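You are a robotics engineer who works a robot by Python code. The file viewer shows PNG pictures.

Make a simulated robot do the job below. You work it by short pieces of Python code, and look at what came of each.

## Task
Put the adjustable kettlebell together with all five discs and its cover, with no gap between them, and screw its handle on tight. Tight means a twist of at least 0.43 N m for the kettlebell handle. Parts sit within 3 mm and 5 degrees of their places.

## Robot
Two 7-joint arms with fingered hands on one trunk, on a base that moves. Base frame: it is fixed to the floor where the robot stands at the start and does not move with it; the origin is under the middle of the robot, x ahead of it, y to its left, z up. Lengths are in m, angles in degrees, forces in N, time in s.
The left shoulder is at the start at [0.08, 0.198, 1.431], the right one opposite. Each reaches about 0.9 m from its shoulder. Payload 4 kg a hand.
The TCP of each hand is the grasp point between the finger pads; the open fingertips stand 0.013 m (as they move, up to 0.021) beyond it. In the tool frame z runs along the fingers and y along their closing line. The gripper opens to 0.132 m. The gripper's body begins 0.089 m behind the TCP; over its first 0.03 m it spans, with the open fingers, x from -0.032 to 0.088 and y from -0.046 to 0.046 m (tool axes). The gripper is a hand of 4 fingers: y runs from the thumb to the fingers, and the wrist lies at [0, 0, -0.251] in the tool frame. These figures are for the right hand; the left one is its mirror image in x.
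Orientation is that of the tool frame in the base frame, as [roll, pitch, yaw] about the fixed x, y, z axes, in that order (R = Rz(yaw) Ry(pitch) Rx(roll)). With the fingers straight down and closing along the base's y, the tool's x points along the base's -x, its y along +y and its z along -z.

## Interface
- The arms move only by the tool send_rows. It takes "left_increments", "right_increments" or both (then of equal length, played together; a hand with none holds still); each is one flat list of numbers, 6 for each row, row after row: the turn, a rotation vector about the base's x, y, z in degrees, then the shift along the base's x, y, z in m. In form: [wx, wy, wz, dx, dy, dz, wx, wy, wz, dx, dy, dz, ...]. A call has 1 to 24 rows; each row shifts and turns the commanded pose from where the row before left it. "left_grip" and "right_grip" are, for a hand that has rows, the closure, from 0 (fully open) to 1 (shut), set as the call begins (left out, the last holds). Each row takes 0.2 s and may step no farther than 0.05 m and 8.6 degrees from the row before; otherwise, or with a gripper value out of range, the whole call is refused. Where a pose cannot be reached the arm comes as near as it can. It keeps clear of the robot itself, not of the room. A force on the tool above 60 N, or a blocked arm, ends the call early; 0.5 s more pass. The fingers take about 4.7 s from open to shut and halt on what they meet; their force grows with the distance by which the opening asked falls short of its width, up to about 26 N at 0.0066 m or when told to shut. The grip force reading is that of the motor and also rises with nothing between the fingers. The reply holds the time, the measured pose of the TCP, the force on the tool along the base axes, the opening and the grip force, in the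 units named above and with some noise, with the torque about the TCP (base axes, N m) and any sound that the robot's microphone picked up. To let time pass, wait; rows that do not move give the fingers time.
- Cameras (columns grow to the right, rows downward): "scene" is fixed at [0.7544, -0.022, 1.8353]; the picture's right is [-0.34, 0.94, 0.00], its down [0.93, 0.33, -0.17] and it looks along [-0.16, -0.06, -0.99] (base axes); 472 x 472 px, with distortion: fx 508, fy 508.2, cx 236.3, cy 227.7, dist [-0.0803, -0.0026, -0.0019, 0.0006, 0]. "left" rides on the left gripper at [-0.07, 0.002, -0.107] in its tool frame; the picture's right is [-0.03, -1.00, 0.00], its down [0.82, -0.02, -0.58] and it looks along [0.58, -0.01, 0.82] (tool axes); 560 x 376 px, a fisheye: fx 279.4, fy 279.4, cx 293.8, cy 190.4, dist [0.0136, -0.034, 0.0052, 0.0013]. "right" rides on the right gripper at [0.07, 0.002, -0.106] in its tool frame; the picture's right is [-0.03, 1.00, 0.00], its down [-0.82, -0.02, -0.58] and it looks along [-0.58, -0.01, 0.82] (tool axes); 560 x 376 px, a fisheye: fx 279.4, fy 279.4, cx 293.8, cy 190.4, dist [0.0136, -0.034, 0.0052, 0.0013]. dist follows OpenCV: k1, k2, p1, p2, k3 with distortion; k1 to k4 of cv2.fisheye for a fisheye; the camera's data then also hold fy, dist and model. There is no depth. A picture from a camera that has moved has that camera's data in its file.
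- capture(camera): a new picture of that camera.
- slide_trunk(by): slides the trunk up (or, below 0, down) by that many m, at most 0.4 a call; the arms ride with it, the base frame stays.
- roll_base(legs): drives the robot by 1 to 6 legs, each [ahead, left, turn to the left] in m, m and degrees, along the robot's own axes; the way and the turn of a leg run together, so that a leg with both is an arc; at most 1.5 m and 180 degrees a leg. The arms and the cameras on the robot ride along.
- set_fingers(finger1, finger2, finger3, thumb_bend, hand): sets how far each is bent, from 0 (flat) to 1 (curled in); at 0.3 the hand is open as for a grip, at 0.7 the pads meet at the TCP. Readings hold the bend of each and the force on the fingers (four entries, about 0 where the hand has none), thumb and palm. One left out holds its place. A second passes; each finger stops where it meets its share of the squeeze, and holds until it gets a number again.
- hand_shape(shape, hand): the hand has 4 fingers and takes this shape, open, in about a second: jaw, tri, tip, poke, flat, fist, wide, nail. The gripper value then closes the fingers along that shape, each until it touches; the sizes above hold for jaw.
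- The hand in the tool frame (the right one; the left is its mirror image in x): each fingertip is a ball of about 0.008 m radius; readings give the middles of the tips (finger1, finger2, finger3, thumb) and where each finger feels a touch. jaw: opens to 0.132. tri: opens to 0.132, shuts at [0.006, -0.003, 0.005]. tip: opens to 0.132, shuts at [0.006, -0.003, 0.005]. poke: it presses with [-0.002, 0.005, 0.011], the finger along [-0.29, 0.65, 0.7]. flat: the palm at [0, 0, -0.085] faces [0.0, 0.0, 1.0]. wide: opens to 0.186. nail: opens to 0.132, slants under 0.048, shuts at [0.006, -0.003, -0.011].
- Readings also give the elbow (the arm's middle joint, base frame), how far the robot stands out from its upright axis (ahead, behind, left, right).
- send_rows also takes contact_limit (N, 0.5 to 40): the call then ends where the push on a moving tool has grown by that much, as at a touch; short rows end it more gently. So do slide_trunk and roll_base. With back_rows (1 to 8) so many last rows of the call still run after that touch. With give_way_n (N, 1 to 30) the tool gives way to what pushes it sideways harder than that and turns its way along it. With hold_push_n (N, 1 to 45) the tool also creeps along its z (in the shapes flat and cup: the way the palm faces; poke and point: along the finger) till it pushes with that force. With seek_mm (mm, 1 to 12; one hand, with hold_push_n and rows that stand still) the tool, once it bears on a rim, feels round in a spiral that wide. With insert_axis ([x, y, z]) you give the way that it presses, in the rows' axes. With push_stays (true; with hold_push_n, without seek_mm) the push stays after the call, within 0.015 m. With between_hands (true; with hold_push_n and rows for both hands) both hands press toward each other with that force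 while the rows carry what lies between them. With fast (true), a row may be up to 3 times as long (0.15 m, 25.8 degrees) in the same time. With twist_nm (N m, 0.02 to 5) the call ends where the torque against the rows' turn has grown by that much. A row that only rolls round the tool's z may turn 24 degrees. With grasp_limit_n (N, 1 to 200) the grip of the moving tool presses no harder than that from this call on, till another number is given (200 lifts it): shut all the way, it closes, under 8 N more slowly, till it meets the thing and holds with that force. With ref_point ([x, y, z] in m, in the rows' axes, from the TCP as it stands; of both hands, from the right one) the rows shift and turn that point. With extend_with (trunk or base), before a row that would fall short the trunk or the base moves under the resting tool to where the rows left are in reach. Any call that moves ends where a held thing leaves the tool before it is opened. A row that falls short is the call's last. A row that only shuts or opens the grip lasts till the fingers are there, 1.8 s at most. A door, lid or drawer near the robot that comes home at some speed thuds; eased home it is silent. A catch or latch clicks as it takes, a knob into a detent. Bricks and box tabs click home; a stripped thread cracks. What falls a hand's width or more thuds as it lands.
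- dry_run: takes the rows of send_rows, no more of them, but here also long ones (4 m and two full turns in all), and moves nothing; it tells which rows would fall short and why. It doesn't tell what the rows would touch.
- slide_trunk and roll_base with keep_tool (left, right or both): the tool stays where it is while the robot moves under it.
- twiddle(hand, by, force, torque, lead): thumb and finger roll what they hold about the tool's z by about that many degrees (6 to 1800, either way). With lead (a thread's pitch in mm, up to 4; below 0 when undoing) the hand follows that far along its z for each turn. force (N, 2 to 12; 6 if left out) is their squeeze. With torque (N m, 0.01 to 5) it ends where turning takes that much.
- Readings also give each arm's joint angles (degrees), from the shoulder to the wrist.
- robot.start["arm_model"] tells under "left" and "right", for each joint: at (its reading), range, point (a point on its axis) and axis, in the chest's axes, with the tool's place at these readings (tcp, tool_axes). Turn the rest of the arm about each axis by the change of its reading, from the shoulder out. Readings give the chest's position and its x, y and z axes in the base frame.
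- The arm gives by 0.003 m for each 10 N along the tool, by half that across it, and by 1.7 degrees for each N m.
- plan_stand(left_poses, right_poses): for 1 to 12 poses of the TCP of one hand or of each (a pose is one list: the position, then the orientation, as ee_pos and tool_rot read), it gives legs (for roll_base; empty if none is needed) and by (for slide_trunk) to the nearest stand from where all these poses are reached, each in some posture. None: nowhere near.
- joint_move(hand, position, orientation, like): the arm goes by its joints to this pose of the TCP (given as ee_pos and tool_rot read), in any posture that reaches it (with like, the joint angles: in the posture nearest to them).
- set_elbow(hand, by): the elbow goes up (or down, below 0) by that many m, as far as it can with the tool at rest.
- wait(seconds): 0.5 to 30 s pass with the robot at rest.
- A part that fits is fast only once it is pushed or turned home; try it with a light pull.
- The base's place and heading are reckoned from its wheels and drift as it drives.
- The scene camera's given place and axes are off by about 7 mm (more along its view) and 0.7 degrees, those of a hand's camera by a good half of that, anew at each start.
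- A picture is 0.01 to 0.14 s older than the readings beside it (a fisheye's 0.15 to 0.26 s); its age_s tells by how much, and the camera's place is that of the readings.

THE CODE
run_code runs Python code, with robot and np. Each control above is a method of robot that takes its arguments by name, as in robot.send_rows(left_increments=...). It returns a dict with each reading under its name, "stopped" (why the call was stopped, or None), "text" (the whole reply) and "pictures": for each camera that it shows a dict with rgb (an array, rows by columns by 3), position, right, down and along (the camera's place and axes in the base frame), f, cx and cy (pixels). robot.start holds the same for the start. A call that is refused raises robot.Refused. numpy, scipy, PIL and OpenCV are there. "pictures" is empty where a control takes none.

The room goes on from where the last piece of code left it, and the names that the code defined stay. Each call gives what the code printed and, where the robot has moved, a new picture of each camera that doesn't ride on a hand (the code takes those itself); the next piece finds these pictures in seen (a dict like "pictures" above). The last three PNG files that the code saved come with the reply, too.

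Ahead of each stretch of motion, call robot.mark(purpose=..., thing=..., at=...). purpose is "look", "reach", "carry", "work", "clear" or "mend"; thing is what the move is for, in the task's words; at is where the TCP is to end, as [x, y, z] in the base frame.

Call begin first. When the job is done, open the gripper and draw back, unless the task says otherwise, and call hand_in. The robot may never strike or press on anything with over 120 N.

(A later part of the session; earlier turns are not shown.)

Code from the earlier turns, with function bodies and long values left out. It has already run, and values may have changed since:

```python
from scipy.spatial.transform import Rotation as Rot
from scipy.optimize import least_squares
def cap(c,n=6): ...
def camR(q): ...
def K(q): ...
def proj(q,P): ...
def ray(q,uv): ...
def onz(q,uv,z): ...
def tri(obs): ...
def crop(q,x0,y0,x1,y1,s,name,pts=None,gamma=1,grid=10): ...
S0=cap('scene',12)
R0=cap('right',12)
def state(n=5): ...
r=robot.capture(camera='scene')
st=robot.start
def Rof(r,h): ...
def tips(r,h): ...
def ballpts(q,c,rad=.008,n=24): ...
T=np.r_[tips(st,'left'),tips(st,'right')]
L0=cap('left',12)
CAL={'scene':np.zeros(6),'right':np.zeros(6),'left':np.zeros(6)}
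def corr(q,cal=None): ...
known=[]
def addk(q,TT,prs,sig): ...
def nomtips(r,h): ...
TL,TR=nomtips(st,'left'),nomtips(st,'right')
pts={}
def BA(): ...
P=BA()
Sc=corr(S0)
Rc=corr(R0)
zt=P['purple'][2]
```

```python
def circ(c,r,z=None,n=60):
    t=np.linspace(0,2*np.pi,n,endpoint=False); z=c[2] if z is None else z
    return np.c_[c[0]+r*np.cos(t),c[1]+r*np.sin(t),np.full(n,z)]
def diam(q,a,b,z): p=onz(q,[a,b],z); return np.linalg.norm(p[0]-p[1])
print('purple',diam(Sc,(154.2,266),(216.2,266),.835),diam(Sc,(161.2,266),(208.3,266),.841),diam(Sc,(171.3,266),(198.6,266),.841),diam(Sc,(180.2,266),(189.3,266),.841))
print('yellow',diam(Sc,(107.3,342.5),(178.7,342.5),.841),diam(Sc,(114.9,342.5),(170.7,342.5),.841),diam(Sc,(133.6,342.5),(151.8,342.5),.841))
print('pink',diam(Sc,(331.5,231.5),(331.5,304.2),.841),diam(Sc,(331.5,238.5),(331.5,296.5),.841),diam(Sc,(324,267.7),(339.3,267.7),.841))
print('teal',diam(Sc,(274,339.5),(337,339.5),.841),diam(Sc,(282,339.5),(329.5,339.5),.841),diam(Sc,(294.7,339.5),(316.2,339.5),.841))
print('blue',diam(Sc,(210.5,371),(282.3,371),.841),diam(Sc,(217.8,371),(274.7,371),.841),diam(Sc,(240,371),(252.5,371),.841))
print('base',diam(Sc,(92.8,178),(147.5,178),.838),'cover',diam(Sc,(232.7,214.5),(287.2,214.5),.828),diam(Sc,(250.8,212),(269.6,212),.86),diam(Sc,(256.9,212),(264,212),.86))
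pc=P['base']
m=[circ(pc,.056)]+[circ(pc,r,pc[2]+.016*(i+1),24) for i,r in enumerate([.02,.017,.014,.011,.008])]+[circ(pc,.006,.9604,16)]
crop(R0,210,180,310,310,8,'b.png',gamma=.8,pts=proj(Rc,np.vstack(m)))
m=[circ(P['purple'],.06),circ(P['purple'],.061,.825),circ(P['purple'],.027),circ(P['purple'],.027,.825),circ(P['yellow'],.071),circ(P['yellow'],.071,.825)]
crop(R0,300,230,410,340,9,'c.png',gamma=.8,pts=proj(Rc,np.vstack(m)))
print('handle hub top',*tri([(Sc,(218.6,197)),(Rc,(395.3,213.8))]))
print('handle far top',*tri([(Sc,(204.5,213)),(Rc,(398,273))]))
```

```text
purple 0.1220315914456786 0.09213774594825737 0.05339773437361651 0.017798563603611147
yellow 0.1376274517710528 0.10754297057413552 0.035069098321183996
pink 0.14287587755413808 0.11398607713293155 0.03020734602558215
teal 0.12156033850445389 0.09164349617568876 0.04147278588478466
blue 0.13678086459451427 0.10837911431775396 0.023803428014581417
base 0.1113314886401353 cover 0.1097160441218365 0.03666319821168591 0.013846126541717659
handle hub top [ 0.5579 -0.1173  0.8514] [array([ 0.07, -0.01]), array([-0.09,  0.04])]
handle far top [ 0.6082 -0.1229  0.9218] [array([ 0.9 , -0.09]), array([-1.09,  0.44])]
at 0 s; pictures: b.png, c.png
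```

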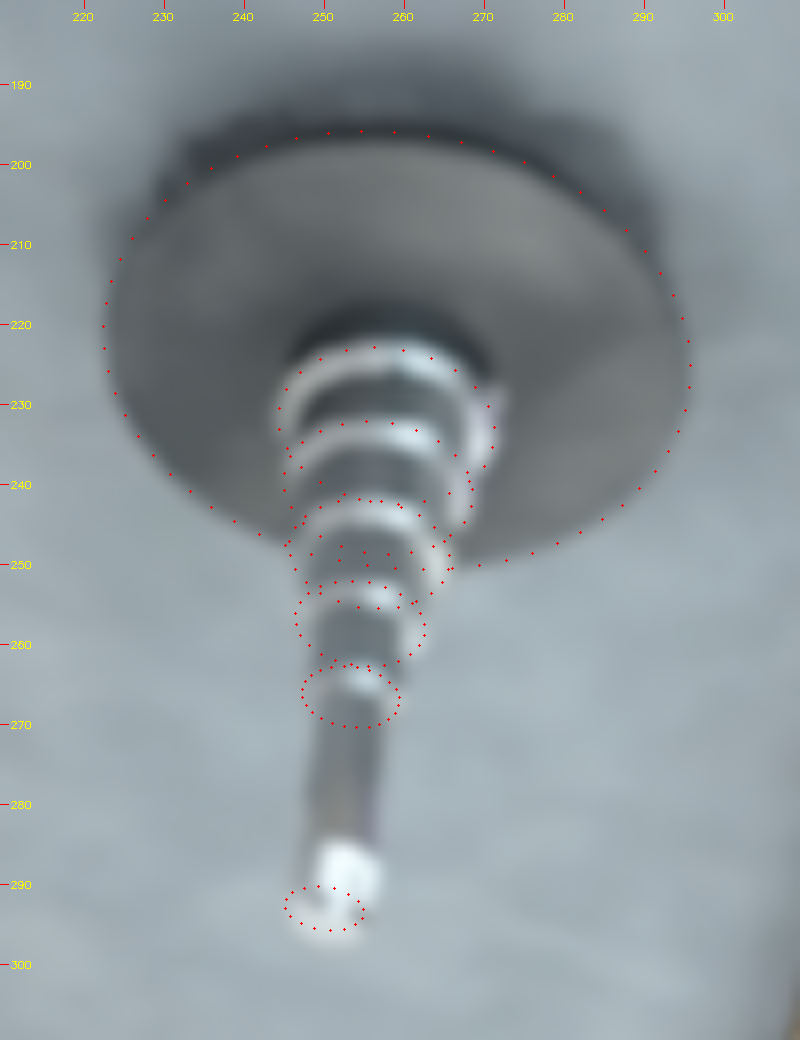

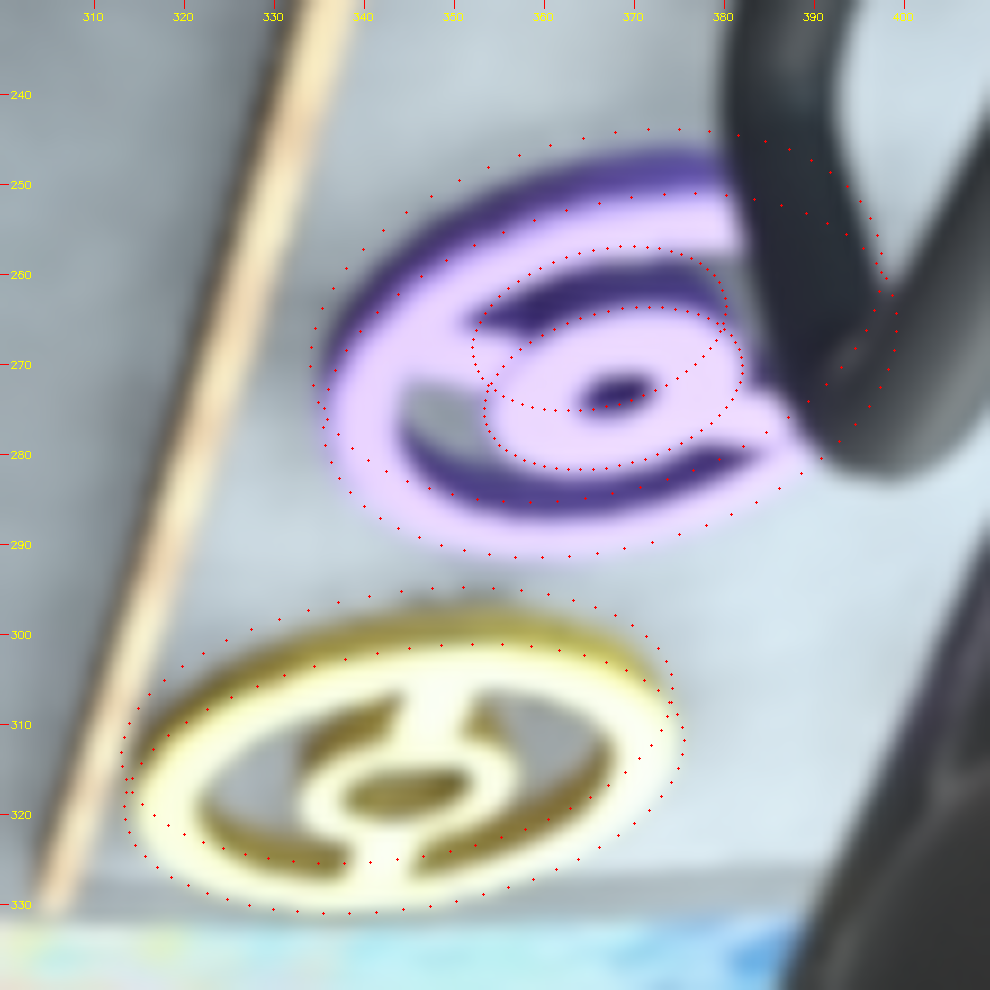

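```python
Lc=corr(L0)
print('button',*tri([(Sc,(338,145.3)),(Lc,(268,92.5))]))
print('grille',*tri([(Sc,(272,112)),(Lc,(340,104.5))]))
zb=tri([(Sc,(272,112)),(Lc,(340,104.5))])[0][2]
print(onz(Sc,[(295,159),(237,110),(380,135),(355,168),(245,133)],zb))
print(onz(Sc,[(290,173)],0.06), onz(Lc,[(305,61)],0.06),onz(Lc,[(305,67)],zb))
def Rlean(h,az,th):
    # hand leans (wrist and camera side) toward azimuth az by th degrees
    a=np.radians(az);t=np.radians(th);u=np.array([np.cos(a),np.sin(a),0]);k=np.array([0,0,1.])
    z=-(np.cos(t)*k+np.sin(t)*u); c=np.cos(t)*u-np.sin(t)*k
    x=c if h=='right' else -c
    return np.c_[x,np.cross(z,x),z]
def eul(R): return Rot.from_matrix(R).as_euler('xyz',degrees=True)
def pose(h,c,az,th,two=None):
    R=Rlean(h,az,th); two=(th>15) if two is None else two
    off=np.array([(.018 if h=='right' else -.018) if two else 0,0,.008])
    return [float(v) for v in np.r_[np.array(c)-R@off,eul(R)]]
LP=[pose('left',(.763,.133,.834),118,36),pose('left',(.585,-.319,.985),118,36),pose('left',(.585,-.319,.846),118,36),
    pose('left',(.6145,.138,.835),110,0),pose('left',(.585,-.319,.985),120,0),pose('left',(.585,-.319,.88),120,0),pose('left',(.857,.046,.835),180,0)]
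RP=[pose('right',(.873,-.159,.834),185,36),pose('right',(.585,-.319,.985),185,36),pose('right',(.585,-.319,.86),185,36),pose('right',(.708,-.134,.834),180,0),pose('right',(.562,-.029,.85),180,0),pose('right',(.585,-.319,1.08),180,0)]
r=robot.plan_stand(left_poses=LP,right_poses=RP);print(r['text'])
r=robot.plan_stand(left_poses=LP[:-1]+[pose('left',(.857,.046,.835),175,36)],right_poses=RP);print(r['text'])
for n,a,b in [('yellow',(154.5,316),(132,368.5)),('pink',(303,269),(360.5,266)),('blue',(240.5,342),(251.7,399.5)),('purple',(168.5,250),(201.5,282)),('teal',(322.5,323),(288.5,355.5)),('handle',(231,161),(203.5,215))]:
    p=onz(Sc,[a,b],.841 if n!='handle' else .925);d=p[1]-p[0];print(n,np.degrees(np.arctan2(d[1],d[0])),p.mean(0),np.linalg.norm(d))
print('left rail',onz(Sc,[(395,243),(289.5,466)],.837))
```

```text
button [0.1232 0.1316 0.1987] [array([-0.77, -0.3 ]), array([-0.8 , -0.03])]
grille [ 0.1062 -0.1121  0.2527] [array([-0.33, -1.06]), array([-0.61, -0.89])]
[[ 0.2358  0.0118  0.2527]
 [ 0.1417 -0.2204  0.2527]
 [ 0.0629  0.2495  0.2527]
 [ 0.1983  0.2044  0.2527]
 [ 0.2076 -0.1694  0.2527]]
[[0.2281 0.015  0.06  ]] [[ 0.2156 -0.0008  0.06  ]] [[0.2252 0.007  0.2527]]
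legs: None
by: None
legs: None
by: None
yellow -2.9232985162069856 [ 0.872  -0.1582  0.841 ] 0.10791185114335866
pink 112.37529337077191 [0.6141 0.1385 0.841 ] 0.11386155449110082
blue 30.611732151329115 [0.856  0.0452 0.841 ] 0.10974540562576207
purple 65.87024750852521 [ 0.7075 -0.1337  0.841 ] 0.0905001529328629
teal -27.841388890514043 [0.7623 0.1336 0.841 ] 0.09053207434173184
handle -6.543860431218911 [ 0.5573 -0.118   0.925 ] 0.11312191023629384
left rail [[0.5248 0.2439 0.837 ]
 [0.9968 0.1817 0.837 ]]
at 0 s; pictures: scene
```

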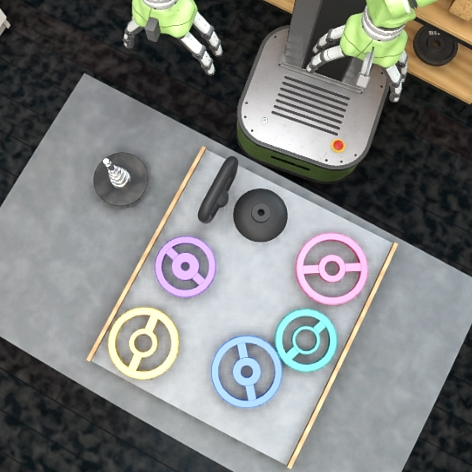

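```python
AM=st['arm_model']
def rodr(a,t):
    Kx=np.array([[0,-a[2],a[1]],[a[2],0,-a[0]],[-a[1],a[0],0]]);return np.eye(3)+np.sin(t)*Kx+(1-np.cos(t))*Kx@Kx
AMn={h:(np.array(AM[h]['at']),np.array(AM[h]['point']),np.array(AM[h]['axis'])/np.linalg.norm(AM[h]['axis'],axis=1)[:,None],np.array(AM[h]['tcp']),Rot.from_matrix(np.array(AM[h]['tool_axes']).T).as_matrix(),np.array(AM[h]['range'])) for h in AM}
def fk(h,q,chest=(0.002,-.001,1.43,0)):
    at,pt,ax,tcp,TA,rg=AMn[h];R=rodr([0,0,1],np.radians(chest[3]));t=np.array(chest[:3],float);J=[]
    for i in range(7):
        J.append(R@pt[i]+t);Ri=rodr(ax[i],np.radians(q[i]-at[i]));t=t+R@(pt[i]-Ri@pt[i]);R=R@Ri
    return R@tcp+t,R@TA,np.array(J)
def ik(h,ps,chest,q0=None,m=4):
    rg=AMn[h][5];q0=np.clip(AMn[h][0] if q0 is None else q0,rg[:,0]+m+.01,rg[:,1]-m-.01);Rt=Rot.from_euler('xyz',ps[3:],degrees=True).as_matrix()
    def f(q):
        p,R,_=fk(h,q,chest);return np.r_[(p-ps[:3])*1000,(R-Rt).ravel()*200,(q-q0)*.005]
    s=least_squares(f,q0,bounds=(rg[:,0]+m,rg[:,1]-m),max_nfev=60);return s.x,np.linalg.norm(s.fun[:12])
def test(chest,LP,RP):
    print(chest)
    for h,PP in [('left',LP),('right',RP)]:
        q=None
        for ps in PP:
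            q,e=ik(h,ps,chest,q);print(h,np.round(ps[:3],3),np.round(q),round(e,1),'elbow',fk(h,q,chest)[2][3].round(2))
test((.16,-.07,1.28,-9),LP,RP)
test((.16,-.07,1.20,-9),LP,RP)
```

```text
(0.16, -0.07, 1.28, -9)
left [0.768 0.124 0.851] [ 26.  29. -12.  98. 160. 137. -29.] 31.6 elbow [0.43 0.16 0.98]
left [ 0.59  -0.328  1.002] [-42.  28.  -5. 117. 138. 133.  34.] 0.0 elbow [ 0.38 -0.03  0.99]
left [ 0.59  -0.328  0.863] [-42.  19. -12. 110. 157.  98.  50.] 0.0 elbow [0.34 0.03 0.96]
left [0.614 0.138 0.843] [ 13.  14. -22. 129. 109. 160. -55.] 29.4 elbow [0.32 0.12 0.95]
left [ 0.585 -0.319  0.993] [-45.  27.  54.  37. 109. 160.  13.] 0.0 elbow [ 0.41 -0.09  1.14]
left [ 0.585 -0.319  0.888] [-45.  25.  37.  47. 127. 139.  31.] 0.0 elbow [ 0.41 -0.08  1.08]
left [0.857 0.046 0.843] [  2.  47.  13.  34. 142. 115.  59.] 0.0 elbow [0.55 0.08 1.11]
right [ 0.883 -0.158  0.851] [-20.  28.  23.  45. 156.  72.  77.] 0.0 elbow [ 0.43 -0.23  1.05]
right [ 0.595 -0.318  1.002] [  4. -37.  64. 108. 147. 125.  34.] 0.0 elbow [ 0.21 -0.28  1.01]
right [ 0.595 -0.318  0.877] [  4. -33.  37. 113. 160.  99.  44.] 0.0 elbow [ 0.17 -0.27  0.97]
right [ 0.708 -0.134  0.842] [-25.  23.  28.  55. 131. 134.  57.] 0.0 elbow [ 0.42 -0.22  1.05]
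right [ 0.562 -0.029  0.858] [-44.  -1.  46.  69. 117. 151.  62.] 0.0 elbow [ 0.32 -0.2   1.02]
right [ 0.585 -0.319  1.088] [ -3. -22.  91.  61. 109. 160.  13.] 100.4 elbow [ 0.31 -0.29  1.1 ]
(0.16, -0.07, 1.2, -9)
left [0.768 0.124 0.851] [ 27.  27.  -2.  99. 160. 146. -30.] 0.0 elbow [0.44 0.17 0.91]
left [ 0.59  -0.328  1.002] [-42.  31.  10. 111. 119. 157.  16.] 0.0 elbow [ 0.41 -0.06  0.95]
left [ 0.59  -0.328  0.863] [-42.  20.  -1. 112. 147. 117.  42.] 0.0 elbow [0.36 0.   0.89]
left [0.614 0.138 0.843] [ 13. -37.  91.  61. 114. 155. -50.] 0.0 elbow [0.32 0.12 1.  ]
left [ 0.585 -0.319  0.993] [-45.  34.  70.  13. 109. 160.  13.] 0.0 elbow [ 0.41 -0.09  1.14]
left [ 0.585 -0.319  0.888] [-45.  24.  58.  30. 121. 146.  25.] 0.0 elbow [ 0.41 -0.08  1.06]
left [0.857 0.046 0.843] [  2.  43.  31.  28. 134. 128.  51.] 0.0 elbow [0.55 0.08 1.07]
right [ 0.883 -0.158  0.851] [-20.  27.  31.  51. 151.  86.  71.] 0.0 elbow [ 0.44 -0.23  0.99]
right [ 0.595 -0.318  1.002] [  4. -39.  85.  98. 137. 140.  25.] 0.0 elbow [ 0.24 -0.29  0.98]
right [ 0.595 -0.318  0.877] [  4. -43.  63. 106. 154. 111.  40.] 0.0 elbow [ 0.19 -0.27  0.93]
right [ 0.708 -0.134  0.842] [-25.  19.  51.  42. 122. 145.  48.] 0.0 elbow [ 0.42 -0.22  1.02]
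right [ 0.562 -0.029  0.858] [-44.  -8.  76.  49. 110. 159.  55.] 0.0 elbow [ 0.33 -0.19  1.  ]
right [ 0.585 -0.319  1.088] [ -3.  25.  91.   6. 109. 160.  13.] 138.4 elbow [ 0.41 -0.3   1.15]
at 0 s; pictures: none, as the robot has not moved
```

```python
LP=[pose('left',(.763,.133,.834),122,36),pose('left',(.763,.133,.93),122,36),pose('left',(.67,-.1,1.0),122,36),pose('left',(.585,-.319,.985),122,36),pose('left',(.585,-.319,.846),122,36),
    pose('left',(.6145,.138,.835),112,0),pose('left',(.6145,.138,.97),112,0),pose('left',(.6,-.1,.99),112,0),pose('left',(.585,-.319,.985),120,0),pose('left',(.585,-.319,.88),120,0),pose('left',(.857,.046,.835),200,0)]
RP=[pose('right',(.873,-.159,.834),177,36),pose('right',(.585,-.319,.985),180,36),pose('right',(.585,-.319,.86),180,36),pose('right',(.708,-.134,.834),180,0),pose('right',(.562,-.029,.85),180,0),pose('right',(.585,-.319,1.0),180,0),pose('right',(.558,-.118,.92),173,0),pose('right',(.585,-.319,1.07),180,0)]
for ch in [(.17,-.05,1.43,-8),(.17,-.05,1.37,-8),(.17,0,1.32,-8),(.17,-.05,1.32,-8)]: test(ch,LP,RP)
r=robot.plan_stand(left_poses=LP,right_poses=RP);print(r['text'])
r=robot.plan_stand(left_poses=LP[:-1],right_poses=RP);print(r['text'])
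r=robot.plan_stand(left_poses=LP,right_poses=RP[:-1]);print(r['text'])
```

```text
(0.17, -0.05, 1.43, -8)
left [0.768 0.125 0.851] [ 16.  23. -12.  89. 160. 113. -11.] 98.3 elbow [0.41 0.15 1.12]
left [0.768 0.125 0.947] [ 20.  24. -12.  99. 160. 127. -18.] 56.7 elbow [0.41 0.16 1.12]
left [ 0.675 -0.108  1.017] [-14.  12. -12. 123. 160. 115.  22.] 14.5 elbow [0.34 0.11 1.1 ]
left [ 0.59  -0.327  1.002] [-47.  22. -14. 107. 154.  94.  59.] 0.0 elbow [0.34 0.04 1.11]
left [ 0.59  -0.327  0.863] [-49.  19. -12.  83. 160.  64.  74.] 14.6 elbow [0.33 0.04 1.11]
left [0.614 0.138 0.843] [  9.   2.  -5. 100. 139. 120. -19.] 0.0 elbow [0.31 0.14 1.09]
left [0.614 0.138 0.978] [  9. -17.  40.  93. 113. 156. -46.] 0.0 elbow [0.32 0.14 1.13]
left [ 0.6   -0.1    0.998] [-28.  -4.  37.  83. 109. 160. -13.] 0.0 elbow [0.37 0.07 1.14]
left [ 0.585 -0.319  0.993] [-48.  35.  13.  56. 132. 131.  38.] 0.0 elbow [ 0.41 -0.07  1.21]
left [ 0.585 -0.319  0.888] [-48.  41.  -0.  44. 148. 103.  54.] 0.0 elbow [ 0.42 -0.07  1.2 ]
left [0.857 0.046 0.843] [ -1.  60. -12.  19. 159.  75.  98.] 24.3 elbow [0.57 0.09 1.26]
right [ 0.883 -0.16   0.851] [-19.  49.  -7.  22. 154.  35. 108.] 0.0 elbow [ 0.48 -0.2   1.22]
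right [ 0.595 -0.319  1.002] [  8. -26.  19. 122. 160.  96.  47.] 0.0 elbow [ 0.17 -0.24  1.11]
right [ 0.595 -0.319  0.877] [  0. -11. -12. 119. 160.  72.  63.] 27.0 elbow [ 0.15 -0.25  1.1 ]
right [ 0.708 -0.134  0.842] [-22.  38. -14.  61. 148. 102.  72.] 0.0 elbow [ 0.42 -0.21  1.16]
right [ 0.562 -0.029  0.858] [-42.  16. -10.  91. 139. 120.  83.] 0.0 elbow [ 0.31 -0.2   1.11]
right [ 0.585 -0.319  1.008] [  2. -19.  58.  76. 115. 154.  15.] 0.0 elbow [ 0.3  -0.27  1.16]
right [ 0.558 -0.118  0.928] [-30. -14.  38.  82. 130. 135.  69.] 0.0 elbow [ 0.28 -0.23  1.13]
right [ 0.585 -0.319  1.078] [  2. -31.  91.  55. 115. 153.  16.] 0.0 elbow [ 0.3  -0.27  1.23]
(0.17, -0.05, 1.37, -8)
left [0.768 0.125 0.851] [ 18.  24. -12.  95. 160. 122. -16.] 72.2 elbow [0.41 0.16 1.06]
left [0.768 0.125 0.947] [ 22.  26. -12. 104. 160. 135. -20.] 31.5 elbow [0.42 0.17 1.06]
left [ 0.675 -0.108  1.017] [-12.  13.  -8. 126. 157. 126.  18.] 0.0 elbow [0.36 0.1  1.04]
left [ 0.59  -0.327  1.002] [-47.  24. -10. 112. 147. 108.  53.] 0.0 elbow [0.36 0.02 1.06]
left [ 0.59  -0.327  0.863] [-47.  18. -12.  94. 160.  76.  66.] 1.9 elbow [0.34 0.05 1.05]
left [0.614 0.138 0.843] [  9.  -1.   2. 107. 127. 138. -31.] 0.0 elbow [0.31 0.14 1.04]
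left [0.614 0.138 0.978] [  9. -31.  72.  76. 109. 160. -49.] 0.0 elbow [0.33 0.14 1.12]
left [ 0.6   -0.1    0.998] [-28. -16.  71.  62. 109. 160. -13.] 0.0 elbow [0.37 0.07 1.14]
left [ 0.585 -0.319  0.993] [-48.  29.  34.  45. 126. 140.  32.] 0.0 elbow [ 0.42 -0.07  1.18]
left [ 0.585 -0.319  0.888] [-48.  32.  19.  43. 141. 116.  47.] 0.0 elbow [ 0.41 -0.07  1.15]
left [0.857 0.046 0.843] [ -1.  65. -12.  19. 155.  85.  94.] 2.2 elbow [0.58 0.09 1.23]
right [ 0.883 -0.16   0.851] [-19.  30.  14.  39. 154.  56.  95.] 0.0 elbow [ 0.44 -0.21  1.13]
right [ 0.595 -0.319  1.002] [  8. -37.  44. 115. 156. 106.  44.] 0.0 elbow [ 0.18 -0.24  1.07]
right [ 0.595 -0.319  0.877] [  4. -11. -12. 129. 160.  86.  54.] 14.1 elbow [ 0.16 -0.24  1.04]
right [ 0.708 -0.134  0.842] [-22.  36. -14.  75. 139. 120.  63.] 0.0 elbow [ 0.41 -0.21  1.09]
right [ 0.562 -0.029  0.858] [-42.  18. -10. 101. 127. 139.  71.] 0.0 elbow [ 0.31 -0.2   1.05]
right [ 0.585 -0.319  1.008] [  2. -27.  82.  62. 109. 160.  10.] 0.0 elbow [ 0.3  -0.27  1.15]
right [ 0.558 -0.118  0.928] [-30. -20.  55.  78. 120. 148.  59.] 0.0 elbow [ 0.28 -0.23  1.1 ]
right [ 0.585 -0.319  1.078] [  2. -30.  91.  60. 109. 160.  10.] 34.6 elbow [ 0.3  -0.27  1.18]
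(0.17, 0, 1.32, -8)
left [0.768 0.125 0.851] [ 13.  23. -12. 103. 160. 125. -10.] 52.8 elbow [0.41 0.2  1.01]
left [0.768 0.125 0.947] [ 16.  26. -12. 111. 160. 137. -13.] 14.0 elbow [0.43 0.21 1.02]
left [ 0.675 -0.108  1.017] [-20.  21.  -7. 125. 147. 136.  19.] 0.0 elbow [0.4  0.12 1.01]
left [ 0.59  -0.327  1.002] [-51.  34. -11. 106. 142. 114.  53.] 0.0 elbow [0.38 0.02 1.04]
left [ 0.59  -0.327  0.863] [-51.  29. -17.  95. 156.  83.  67.] 0.0 elbow [0.35 0.06 1.02]
left [0.614 0.138 0.843] [  0.  14. -22. 125. 109. 160. -41.] 1.2 elbow [0.33 0.18 0.99]
left [0.614 0.138 0.978] [  0. -38.  91.  64. 109. 160. -41.] 5.1 elbow [0.33 0.18 1.12]
left [ 0.6   -0.1    0.998] [-33.  -9.  83.  43. 109. 160.  -7.] 0.0 elbow [0.38 0.09 1.14]
left [ 0.585 -0.319  0.993] [-50.  44.  32.  30. 130. 135.  38.] 0.0 elbow [ 0.43 -0.06  1.19]
left [ 0.585 -0.319  0.888] [-50.  45.  17.  31. 142. 115.  51.] 0.0 elbow [ 0.42 -0.06  1.16]
left [0.857 0.046 0.843] [ -5.  55.   2.  26. 149. 101.  92.] 0.0 elbow [0.57 0.12 1.16]
right [ 0.883 -0.16   0.851] [-14.  23.  23.  47. 155.  67.  82.] 0.0 elbow [ 0.43 -0.18  1.08]
right [ 0.595 -0.319  1.002] [ 18. -31.  50. 113. 153. 122.  28.] 0.0 elbow [ 0.22 -0.21  1.03]
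right [ 0.595 -0.319  0.877] [ 16.  -5. -12. 134. 160. 103.  37.] 12.5 elbow [ 0.19 -0.19  0.98]
right [ 0.708 -0.134  0.842] [-16.  36. -15.  86. 129. 136.  47.] 0.0 elbow [ 0.41 -0.18  1.04]
right [ 0.562 -0.029  0.858] [-35.   4.  13. 100. 109. 160.  47.] 0.0 elbow [ 0.31 -0.16  1.  ]
right [ 0.585 -0.319  1.008] [  9. -26.  91.  54. 109. 160.   2.] 16.2 elbow [ 0.31 -0.23  1.13]
right [ 0.558 -0.118  0.928] [-23. -28.  71.  75. 109. 160.  41.] 0.0 elbow [ 0.28 -0.19  1.07]
right [ 0.585 -0.319  1.078] [  9. -24.  91.  58. 109. 160.   2.] 66.0 elbow [ 0.32 -0.24  1.13]
(0.17, -0.05, 1.32, -8)
left [0.768 0.125 0.851] [ 20.  25. -12. 100. 160. 129. -19.] 50.7 elbow [0.41 0.16 1.01]
left [0.768 0.125 0.947] [ 23.  28. -12. 108. 160. 141. -22.] 11.3 elbow [0.43 0.18 1.02]
left [ 0.675 -0.108  1.017] [-12.  19.  -6. 129. 147. 142.  10.] 0.0 elbow [0.39 0.09 1.  ]
left [ 0.59  -0.327  1.002] [-47.  28. -10. 115. 141. 120.  47.] 0.0 elbow [0.37 0.   1.02]
left [ 0.59  -0.327  0.863] [-47.  21. -17. 104. 156.  87.  62.] 0.0 elbow [0.34 0.04 1.  ]
left [0.614 0.138 0.843] [  9.  14. -22. 126. 109. 160. -49.] 1.6 elbow [0.33 0.14 0.99]
left [0.614 0.138 0.978] [  8. -39.  91.  65. 109. 160. -49.] 5.7 elbow [0.33 0.14 1.11]
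left [ 0.6   -0.1    0.998] [-28. -20.  91.  46. 109. 160. -13.] 1.0 elbow [0.37 0.07 1.14]
left [ 0.585 -0.319  0.993] [-48.  29.  46.  36. 122. 146.  27.] 0.0 elbow [ 0.42 -0.07  1.17]
left [ 0.585 -0.319  0.888] [-48.  28.  32.  40. 136. 125.  42.] 0.0 elbow [ 0.41 -0.07  1.12]
left [0.857 0.046 0.843] [ -1.  48.   9.  30. 147. 105.  86.] 0.0 elbow [0.56 0.09 1.15]
right [ 0.883 -0.16   0.851] [-19.  25.  22.  45. 152.  67.  89.] 0.0 elbow [ 0.44 -0.21  1.08]
right [ 0.595 -0.319  1.002] [  8. -39.  55. 113. 150. 116.  39.] 0.0 elbow [ 0.2  -0.25  1.04]
right [ 0.595 -0.319  0.877] [  7. -10. -12. 136. 160.  96.  47.] 0.7 elbow [ 0.17 -0.24  0.99]
right [ 0.708 -0.134  0.842] [-22.  37. -14.  83. 130. 134.  54.] 0.0 elbow [ 0.41 -0.21  1.05]
right [ 0.562 -0.029  0.858] [-42.  19.  -9. 106. 110. 160.  53.] 0.0 elbow [ 0.32 -0.19  1.  ]
right [ 0.585 -0.319  1.008] [  2. -30.  91.  58. 109. 160.  10.] 20.1 elbow [ 0.3  -0.27  1.13]
right [ 0.558 -0.118  0.928] [-30. -24.  69.  72. 109. 160.  49.] 0.0 elbow [ 0.29 -0.23  1.07]
right [ 0.585 -0.319  1.078] [  2. -29.  91.  65. 109. 160.  10.] 69.9 elbow [ 0.3  -0.27  1.13]
legs: None
by: None
legs: None
by: None
legs: None
by: None
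at 0 s; pictures: scene
```

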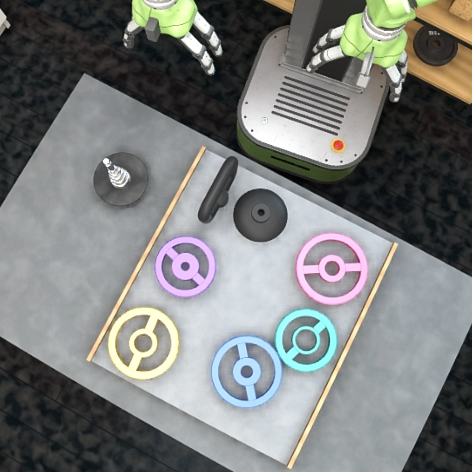

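```python
RP=[pose('right',(.763,.133,.93),122,36),pose('right',(.763,.133,.834),122,36),pose('right',(.68,-.1,1.0),115,36),pose('right',(.585,-.319,.985),100,36),pose('right',(.585,-.319,.846),100,36),
    pose('right',(.873,-.159,.834),160,36),
    pose('right',(.6145,.138,.835),125,0),pose('right',(.62,-.1,.99),125,0),pose('right',(.585,-.319,.985),125,0),pose('right',(.585,-.319,.88),125,0),pose('right',(.857,.046,.835),200,0),
    pose('right',(.708,-.134,.834),150,0),pose('right',(.562,-.029,.85),150,0),pose('right',(.585,-.319,1.0),150,0),pose('right',(.558,-.118,.92),173,0),pose('right',(.585,-.319,1.07),180,0)]
for ch in [(.125,.05,1.43,33),(.125,.05,1.36,33),(.135,.10,1.36,28),(.135,.12,1.33,25)]: test(ch,[],RP)
print(robot.plan_stand(right_poses=[RP[i] for i in [1,3,4,5,6,8,10,12,14,15]])['text'])
print(robot.plan_stand(right_poses=[RP[i] for i in [1,3,4,5,6,8,10,12,14]])['text'])
print(onz(Lc,[(179,168),(260,180),(357,193),(415,202)],.1),onz(Sc,[(265,0),(472,102)],.1))
print(onz(Rc,[(235,48),(458,89)],.1),onz(Lc,[(340,2),(432,30)],.1))
ol=np.array([(275,28),(258,48),(238,103),(238,122),(248,137),(295,158),(335,169),(355,166),(372,150),(382,125)])
print(onz(Sc,ol,.2))
```

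```text
(0.125, 0.05, 1.43, 33)
right [0.768 0.125 0.947] [ -6.  21.  21.  50. 104. 119. 144.] 0.0 elbow [0.45 0.06 1.17]
right [0.768 0.125 0.851] [ -6.  35.   3.  34. 115.  96. 168.] 0.0 elbow [0.47 0.07 1.18]
right [ 0.684 -0.109  1.017] [ 16. -23.  49.  86.  97. 129. 114.] 0.0 elbow [ 0.34 -0.06  1.14]
right [ 0.587 -0.329  1.002] [ 56. -31.  45.  97. 116. 108. 107.] 0.0 elbow [ 0.29 -0.07  1.13]
right [ 0.587 -0.329  0.863] [ 56. -24.  29.  84. 124.  83. 130.] 0.0 elbow [ 0.28 -0.06  1.11]
right [ 0.882 -0.162  0.851] [ 38.  13.  16.  52. 154.  54.  96.] 0.0 elbow [ 0.45 -0.09  1.14]
right [0.614 0.138 0.843] [ -1.  -8.  31.  69. 144. 112. 142.] 0.0 elbow [ 0.36 -0.03  1.12]
right [ 0.62  -0.1    0.998] [ 38. -37.  72.  75. 125. 142.  85.] 0.0 elbow [ 0.32 -0.07  1.18]
right [ 0.585 -0.319  0.993] [ 74. -25.  73.  60. 129. 136.  53.] 0.0 elbow [ 0.36 -0.12  1.19]
right [ 0.585 -0.319  0.888] [ 74. -20.  56.  57. 142. 114.  66.] 0.0 elbow [ 0.35 -0.12  1.16]
right [0.857 0.046 0.843] [ 21.  59. -12.  19. 159.  76.  61.] 12.4 elbow [ 0.58 -0.01  1.26]
right [ 0.708 -0.134  0.842] [ 42.   9.   6.  77. 142. 114.  74.] 0.0 elbow [ 0.4  -0.09  1.11]
right [ 0.562 -0.029  0.858] [ 24. -18.  10. 107. 138. 122.  87.] 0.0 elbow [ 0.26 -0.08  1.1 ]
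right [ 0.585 -0.319  1.008] [ 74. -19.  61.  71. 118. 150.  18.] 0.0 elbow [ 0.36 -0.13  1.17]
right [ 0.558 -0.118  0.928] [ 43. -38.  47.  95. 132. 132.  39.] 0.0 elbow [ 0.26 -0.07  1.14]
right [ 0.585 -0.319  1.078] [ 74. -29.  91.  52. 117. 152. -14.] 0.0 elbow [ 0.36 -0.13  1.24]
(0.125, 0.05, 1.36, 33)
right [0.768 0.125 0.947] [ -6.  19.  27.  57.  93. 134. 128.] 0.0 elbow [0.45 0.06 1.11]
right [0.768 0.125 0.851] [ -6.  25.  14.  50. 107. 114. 149.] 0.0 elbow [0.46 0.06 1.1 ]
right [ 0.684 -0.109  1.017] [ 16. -27.  64.  83.  87. 141. 100.] 0.0 elbow [ 0.35 -0.06  1.1 ]
right [ 0.587 -0.329  1.002] [ 56. -34.  57.  98. 108. 121.  95.] 0.0 elbow [ 0.3  -0.07  1.08]
right [ 0.587 -0.329  0.863] [ 56. -30.  39.  90. 121.  95. 119.] 0.0 elbow [ 0.28 -0.06  1.05]
right [ 0.882 -0.162  0.851] [ 38.   6.  26.  61. 151.  69.  88.] 0.0 elbow [ 0.44 -0.08  1.07]
right [0.614 0.138 0.843] [ -1. -14.  43.  72. 135. 127. 134.] 0.0 elbow [ 0.36 -0.03  1.07]
right [ 0.62  -0.1    0.998] [ 38. -44.  91.  68. 114. 155.  74.] 0.0 elbow [ 0.33 -0.08  1.15]
right [ 0.585 -0.319  0.993] [ 74. -29.  90.  51. 121. 147.  45.] 0.0 elbow [ 0.36 -0.13  1.16]
right [ 0.585 -0.319  0.888] [ 74. -26.  72.  55. 136. 126.  60.] 0.0 elbow [ 0.35 -0.12  1.12]
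right [0.857 0.046 0.843] [ 21.  43.  16.  22. 151.  97.  53.] 0.0 elbow [ 0.57 -0.02  1.18]
right [ 0.708 -0.134  0.842] [ 42.  -7.  42.  64. 137. 124.  68.] 0.0 elbow [ 0.4  -0.09  1.08]
right [ 0.562 -0.029  0.858] [ 24. -37.  47.  95. 132. 132.  81.] 0.0 elbow [ 0.26 -0.08  1.07]
right [ 0.585 -0.319  1.008] [ 74. -29.  91.  52. 117. 152.  16.] 0.0 elbow [ 0.36 -0.13  1.17]
right [ 0.558 -0.118  0.928] [ 43. -52.  74.  87. 126. 140.  33.] 0.0 elbow [ 0.26 -0.07  1.12]
right [ 0.585 -0.319  1.078] [ 74. -26.  91.  57. 109. 160. -21.] 39.1 elbow [ 0.37 -0.13  1.17]
(0.135, 0.1, 1.36, 28)
right [0.768 0.125 0.947] [ -8.  14.  31.  61.  94. 133. 125.] 0.0 elbow [0.44 0.07 1.1 ]
right [0.768 0.125 0.851] [ -8.  18.  17.  55. 106. 114. 145.] 0.0 elbow [0.44 0.07 1.09]
right [ 0.684 -0.109  1.017] [ 17. -26.  60.  87.  91. 137.  98.] 0.0 elbow [ 0.35 -0.03  1.09]
right [ 0.587 -0.329  1.002] [ 57. -29.  54.  97. 112. 119.  92.] 0.0 elbow [ 0.32 -0.05  1.08]
right [ 0.587 -0.329  0.863] [ 57. -26.  37.  89. 125.  92. 115.] 0.0 elbow [ 0.29 -0.03  1.05]
right [ 0.882 -0.162  0.851] [ 38.   8.  24.  61. 154.  68.  84.] 0.0 elbow [ 0.44 -0.06  1.07]
right [0.614 0.138 0.843] [ -1. -17.  43.  76. 134. 128. 128.] 0.0 elbow [ 0.35 -0.01  1.06]
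right [ 0.62  -0.1    0.998] [ 39. -42.  91.  66. 115. 154.  69.] 0.0 elbow [ 0.33 -0.04  1.15]
right [ 0.585 -0.319  0.993] [ 72. -21.  86.  47. 121. 146.  42.] 0.0 elbow [ 0.37 -0.11  1.16]
right [ 0.585 -0.319  0.888] [ 72. -19.  68.  51. 136. 125.  56.] 0.0 elbow [ 0.37 -0.1   1.12]
right [0.857 0.046 0.843] [ 20.  40.  19.  23. 150.  98.  49.] 0.0 elbow [0.56 0.   1.17]
right [ 0.708 -0.134  0.842] [ 41.  -6.  43.  61. 138. 123.  64.] 0.0 elbow [ 0.41 -0.06  1.08]
right [ 0.562 -0.029  0.858] [ 26. -39.  49.  94. 132. 131.  74.] 0.0 elbow [ 0.26 -0.04  1.07]
right [ 0.585 -0.319  1.008] [ 72. -21.  88.  46. 119. 149.  14.] 0.0 elbow [ 0.37 -0.11  1.17]
right [ 0.558 -0.118  0.928] [ 45. -51.  76.  84. 127. 139.  27.] 0.0 elbow [ 0.27 -0.03  1.12]
right [ 0.585 -0.319  1.078] [ 72. -17.  91.  46. 109. 160. -25.] 28.6 elbow [ 0.38 -0.12  1.19]
(0.135, 0.12, 1.33, 25)
right [0.768 0.125 0.947] [-10.  14.  33.  63.  90. 138. 117.] 0.0 elbow [0.44 0.08 1.08]
right [0.768 0.125 0.851] [-10.  17.  20.  59. 103. 119. 138.] 0.0 elbow [0.44 0.08 1.06]
right [ 0.684 -0.109  1.017] [ 16. -25.  65.  85.  88. 141.  91.] 0.0 elbow [ 0.36 -0.02  1.07]
right [ 0.587 -0.329  1.002] [ 55. -26.  58.  94. 110. 124.  86.] 0.0 elbow [ 0.33 -0.05  1.06]
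right [ 0.587 -0.329  0.863] [ 55. -25.  40.  89. 124.  96. 109.] 0.0 elbow [ 0.3  -0.03  1.03]
right [ 0.882 -0.162  0.851] [ 36.   9.  27.  61. 154.  73.  80.] 0.0 elbow [ 0.44 -0.05  1.05]
right [0.614 0.138 0.843] [ -2. -19.  49.  76. 130. 135. 122.] 0.0 elbow [0.34 0.   1.04]
right [ 0.62  -0.1    0.998] [ 38. -39.  91.  67. 109. 160.  62.] 12.9 elbow [ 0.34 -0.04  1.12]
right [ 0.585 -0.319  0.993] [ 70. -16.  87.  44. 115. 154.  35.] 0.0 elbow [ 0.38 -0.11  1.15]
right [ 0.585 -0.319  0.888] [ 70. -15.  68.  52. 131. 133.  51.] 0.0 elbow [ 0.37 -0.1   1.1 ]
right [0.857 0.046 0.843] [ 18.  39.  23.  25. 147. 104.  44.] 0.0 elbow [0.56 0.01 1.15]
right [ 0.708 -0.134  0.842] [ 40.  -5.  47.  60. 134. 128.  59.] 0.0 elbow [ 0.41 -0.06  1.06]
right [ 0.562 -0.029  0.858] [ 26. -40.  55.  93. 127. 139.  66.] 0.0 elbow [ 0.26 -0.02  1.05]
right [ 0.585 -0.319  1.008] [ 70. -16.  91.  40. 114. 155.   9.] 0.0 elbow [ 0.38 -0.11  1.16]
right [ 0.558 -0.118  0.928] [ 44. -49.  80.  82. 120. 148.  18.] 0.0 elbow [ 0.28 -0.02  1.09]
right [ 0.585 -0.319  1.078] [ 70.  -8.  91.  38. 109. 160. -25.] 41.5 elbow [ 0.39 -0.13  1.18]
legs: [[0.225, 0.3, 0.0], [0.0, 0.0, 15.0]]
by: -0.1
legs: [[0.15, 0.15, 0.0], [0.0, 0.0, 30.0]]
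by: -0.1
[[-0.2437  0.5586  0.1   ]
 [-0.3042  0.182   0.1   ]
 [-0.3666 -0.2683  0.1   ]
 [-0.4166 -0.5854  0.1   ]] [[-0.3713 -0.2884  0.1   ]
 [-0.2476  0.5647  0.1   ]]
[[ 0.3986 -0.4747  0.1   ]
 [ 0.537   0.4301  0.1   ]] [[ 0.4537 -0.1148  0.1   ]
 [ 0.4023 -0.4813  0.1   ]]
[[-0.2133 -0.2039  0.2   ]
 [-0.1199 -0.235   0.2   ]
 [ 0.0962 -0.2323  0.2   ]
 [ 0.1605 -0.2096  0.2   ]
 [ 0.1991 -0.1602  0.2   ]
 [ 0.2152  0.0117  0.2   ]
 [ 0.2058  0.1496  0.2   ]
 [ 0.1731  0.2098  0.2   ]
 [ 0.1     0.2478  0.2   ]
 [ 0.0031  0.2547  0.2   ]]
at 0 s; pictures: scene
```

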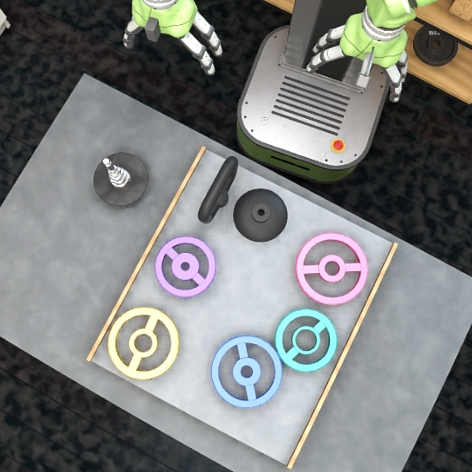

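```python
for ch in [(.16,.135,1.43,27),(.16,.135,1.40,27)]: test(ch,[],RP)
crop(R0,370,165,450,290,8,'c.png',gamma=.45)
```

```text
(0.16, 0.135, 1.43, 27)
right [0.768 0.125 0.947] [ -8.   6.  29.  63. 102. 121. 136.] 0.0 elbow [0.44 0.08 1.15]
right [0.768 0.125 0.851] [ -8.  14.  15.  52. 112. 101. 156.] 0.0 elbow [0.45 0.08 1.14]
right [ 0.684 -0.109  1.017] [ 21. -28.  47.  94. 104. 121. 110.] 0.0 elbow [ 0.33 -0.    1.13]
right [ 0.587 -0.329  1.002] [ 63. -27.  42.  96. 125. 101.  99.] 0.0 elbow [ 0.32 -0.01  1.13]
right [ 0.587 -0.329  0.863] [ 64. -20.  27.  82. 132.  75. 119.] 0.0 elbow [ 0.32 -0.    1.11]
right [ 0.882 -0.162  0.851] [ 41.  23. -12.  73. 160.  57.  83.] 0.7 elbow [ 0.45 -0.04  1.12]
right [0.614 0.138 0.843] [  1.  -0.  -5. 102. 139. 120. 130.] 0.0 elbow [0.34 0.   1.09]
right [ 0.62  -0.1    0.998] [ 45. -32.  59.  87. 116. 153.  63.] 0.0 elbow [ 0.34 -0.01  1.16]
right [ 0.585 -0.319  0.993] [ 77. -10.  55.  66. 123. 144.  38.] 0.0 elbow [ 0.39 -0.09  1.17]
right [ 0.585 -0.319  0.888] [ 77.  -6.  38.  64. 140. 119.  55.] 0.0 elbow [ 0.39 -0.08  1.14]
right [0.857 0.046 0.843] [ 22.  41.   5.  28. 154.  88.  50.] 0.0 elbow [0.57 0.02 1.21]
right [ 0.708 -0.134  0.842] [ 45.   1.  22.  68. 144. 111.  65.] 0.0 elbow [ 0.42 -0.04  1.12]
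right [ 0.562 -0.029  0.858] [ 33. -31.  26. 100. 140. 118.  75.] 0.0 elbow [0.26 0.   1.12]
right [ 0.585 -0.319  1.008] [ 77. -13.  62.  62. 123. 144.  13.] 0.0 elbow [ 0.39 -0.09  1.18]
right [ 0.558 -0.118  0.928] [ 52. -41.  52.  92. 133. 129.  25.] 0.0 elbow [0.28 0.01 1.15]
right [ 0.585 -0.319  1.078] [ 77. -18.  86.  46. 118. 150. -22.] 0.0 elbow [ 0.4  -0.09  1.24]
(0.16, 0.135, 1.4, 27)
right [0.768 0.125 0.947] [ -8.   5.  32.  66.  98. 127. 130.] 0.0 elbow [0.44 0.08 1.12]
right [0.768 0.125 0.851] [ -8.  11.  19.  57. 110. 108. 149.] 0.0 elbow [0.44 0.08 1.11]
right [ 0.684 -0.109  1.017] [ 21. -29.  51.  95. 100. 127. 104.] 0.0 elbow [ 0.34 -0.    1.11]
right [ 0.587 -0.329  1.002] [ 63. -27.  46.  98. 122. 107.  94.] 0.0 elbow [ 0.33 -0.01  1.1 ]
right [ 0.587 -0.329  0.863] [ 64. -23.  30.  86. 131.  80. 115.] 0.0 elbow [ 0.31 -0.    1.08]
right [ 0.882 -0.162  0.851] [ 41.   8.  20.  60. 159.  61.  81.] 0.0 elbow [ 0.45 -0.04  1.1 ]
right [0.614 0.138 0.843] [  1. -21.  36.  82. 139. 120. 130.] 0.0 elbow [0.34 0.   1.09]
right [ 0.62  -0.1    0.998] [ 45. -45.  85.  71. 123. 144.  71.] 0.0 elbow [ 0.34 -0.01  1.18]
right [ 0.585 -0.319  0.993] [ 77. -19.  78.  48. 128. 137.  43.] 0.0 elbow [ 0.39 -0.09  1.19]
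right [ 0.585 -0.319  0.888] [ 77. -15.  61.  49. 141. 117.  56.] 0.0 elbow [ 0.39 -0.08  1.15]
right [0.857 0.046 0.843] [ 22.  32.  22.  24. 152.  94.  47.] 0.0 elbow [0.57 0.02 1.19]
right [ 0.708 -0.134  0.842] [ 45.  -8.  42.  58. 143. 113.  64.] 0.0 elbow [ 0.42 -0.04  1.12]
right [ 0.562 -0.029  0.858] [ 33. -42.  47.  92. 140. 119.  74.] 0.0 elbow [0.26 0.   1.11]
right [ 0.585 -0.319  1.008] [ 77. -18.  79.  49. 125. 142.  15.] 0.0 elbow [ 0.39 -0.09  1.19]
right [ 0.558 -0.118  0.928] [ 52. -50.  69.  84. 133. 129.  25.] 0.0 elbow [0.28 0.01 1.15]
right [ 0.585 -0.319  1.078] [ 77. -17.  91.  42. 112. 157. -28.] 0.0 elbow [ 0.4  -0.1   1.23]
at 0 s; pictures: c.png
```

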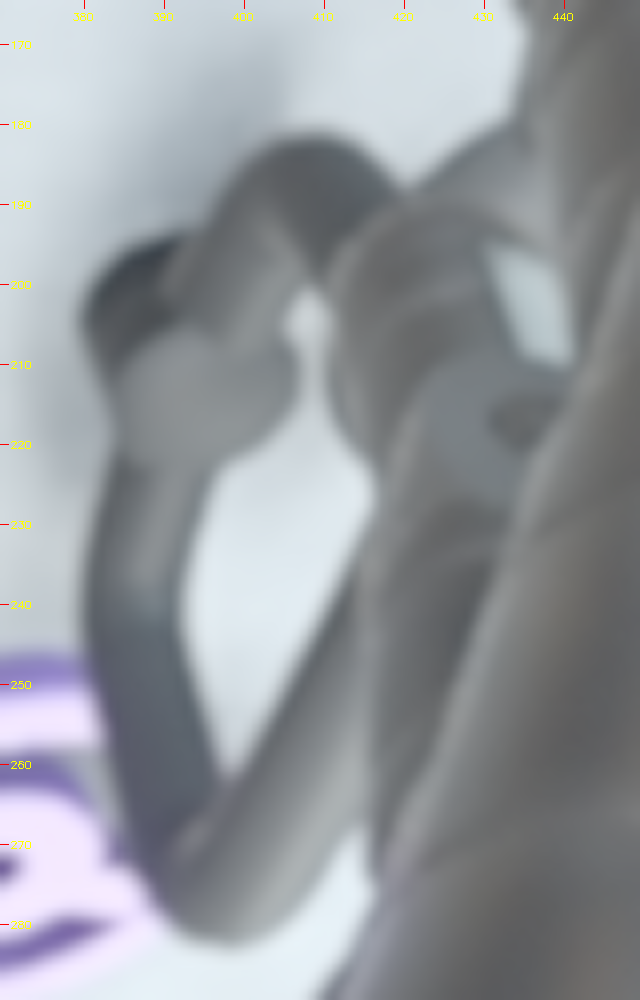

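```python
robot.mark(purpose='reach',thing='teal disc (largest hole)',at=[0.61,0.07,1.04])
r=robot.roll_base(legs=[[0.186,0.090,27]]);print(r['text']);last=r
S1=cap('scene',8);R1=cap('right',8);L1=cap('left',4);S1['cam']='scene';R1['cam']='right';L1['cam']='left';st1=r
crop(S1,0,0,472,472,3,'a.png',grid=20);crop(R1,0,0,560,376,3,'b.png',grid=20,gamma=.8)
print((R1['position']-r['right_ee_pos'])@Rof(r,'right'))
```

```text
time: 2.4
left_ee_pos: [0.4141, 0.3198, 1.0386]
left_tool_rot: [-180.0, -0.1, -151.8]
left_ft_force: [-0.3, -0.7, -0.8]
left_ft_torque: [0.01, -0.02, 0.02]
left_finger_gap: 0.1321
left_grip_force: 0.0
left_shape: jaw
left_bend: [0.3, 0.3, 0.3, 0.3]
left_finger forces: [0.0, 0.0, 0.1, 0.0, 0.0, 0.0]
left_fingertips: [[-0.0184, 0.0742, 0.0049], [0.0189, 0.0742, 0.0051], [0.0185, -0.0745, 0.0044], [-0.018, -0.0744, 0.0046]]
left_joint angles: [-33.0, -49.6, 79.8, 84.8, 114.8, 154.0, -122.2]
left_elbow: [0.1217, 0.3418, 1.1951]
right_ee_pos: [0.6126, 0.0783, 1.0387]
right_tool_rot: [180.0, -0.2, -151.9]
right_ft_force: [-0.1, -0.3, 0.6]
right_ft_torque: [-0.01, -0.03, 0.01]
right_finger_gap: 0.1318
right_grip_force: 0.1
right_shape: jaw
right_bend: [0.3, 0.3, 0.3, 0.3]
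right_finger forces: [0.0, 0.0, 0.1, 0.0, 0.0, 0.0]
right_fingertips: [[0.0181, 0.0751, 0.0047], [-0.0177, 0.074, 0.0046], [-0.0183, -0.0738, 0.0054], [0.0176, -0.0749, 0.005]]
right_joint angles: [12.5, -40.1, 73.9, 83.6, 108.2, 161.4, 5.6]
right_elbow: [0.3364, -0.001, 1.1857]
trunk travel left (down, up): [-0.84, 0.0]
robot x, y, heading: [0.1552, 0.1294, 28.3]
stands out: [0.428, 0.275, 0.349, 0.345]
chest position: [0.1592, 0.1332, 1.4299]
chest axes: [[0.8808, 0.4734, -0.0024], [-0.4734, 0.8808, -0.0007], [0.0018, 0.0018, 1.0]]
[ 0.0691  0.0003 -0.1069]
at 2 s; pictures: scene, a.png, b.png
```

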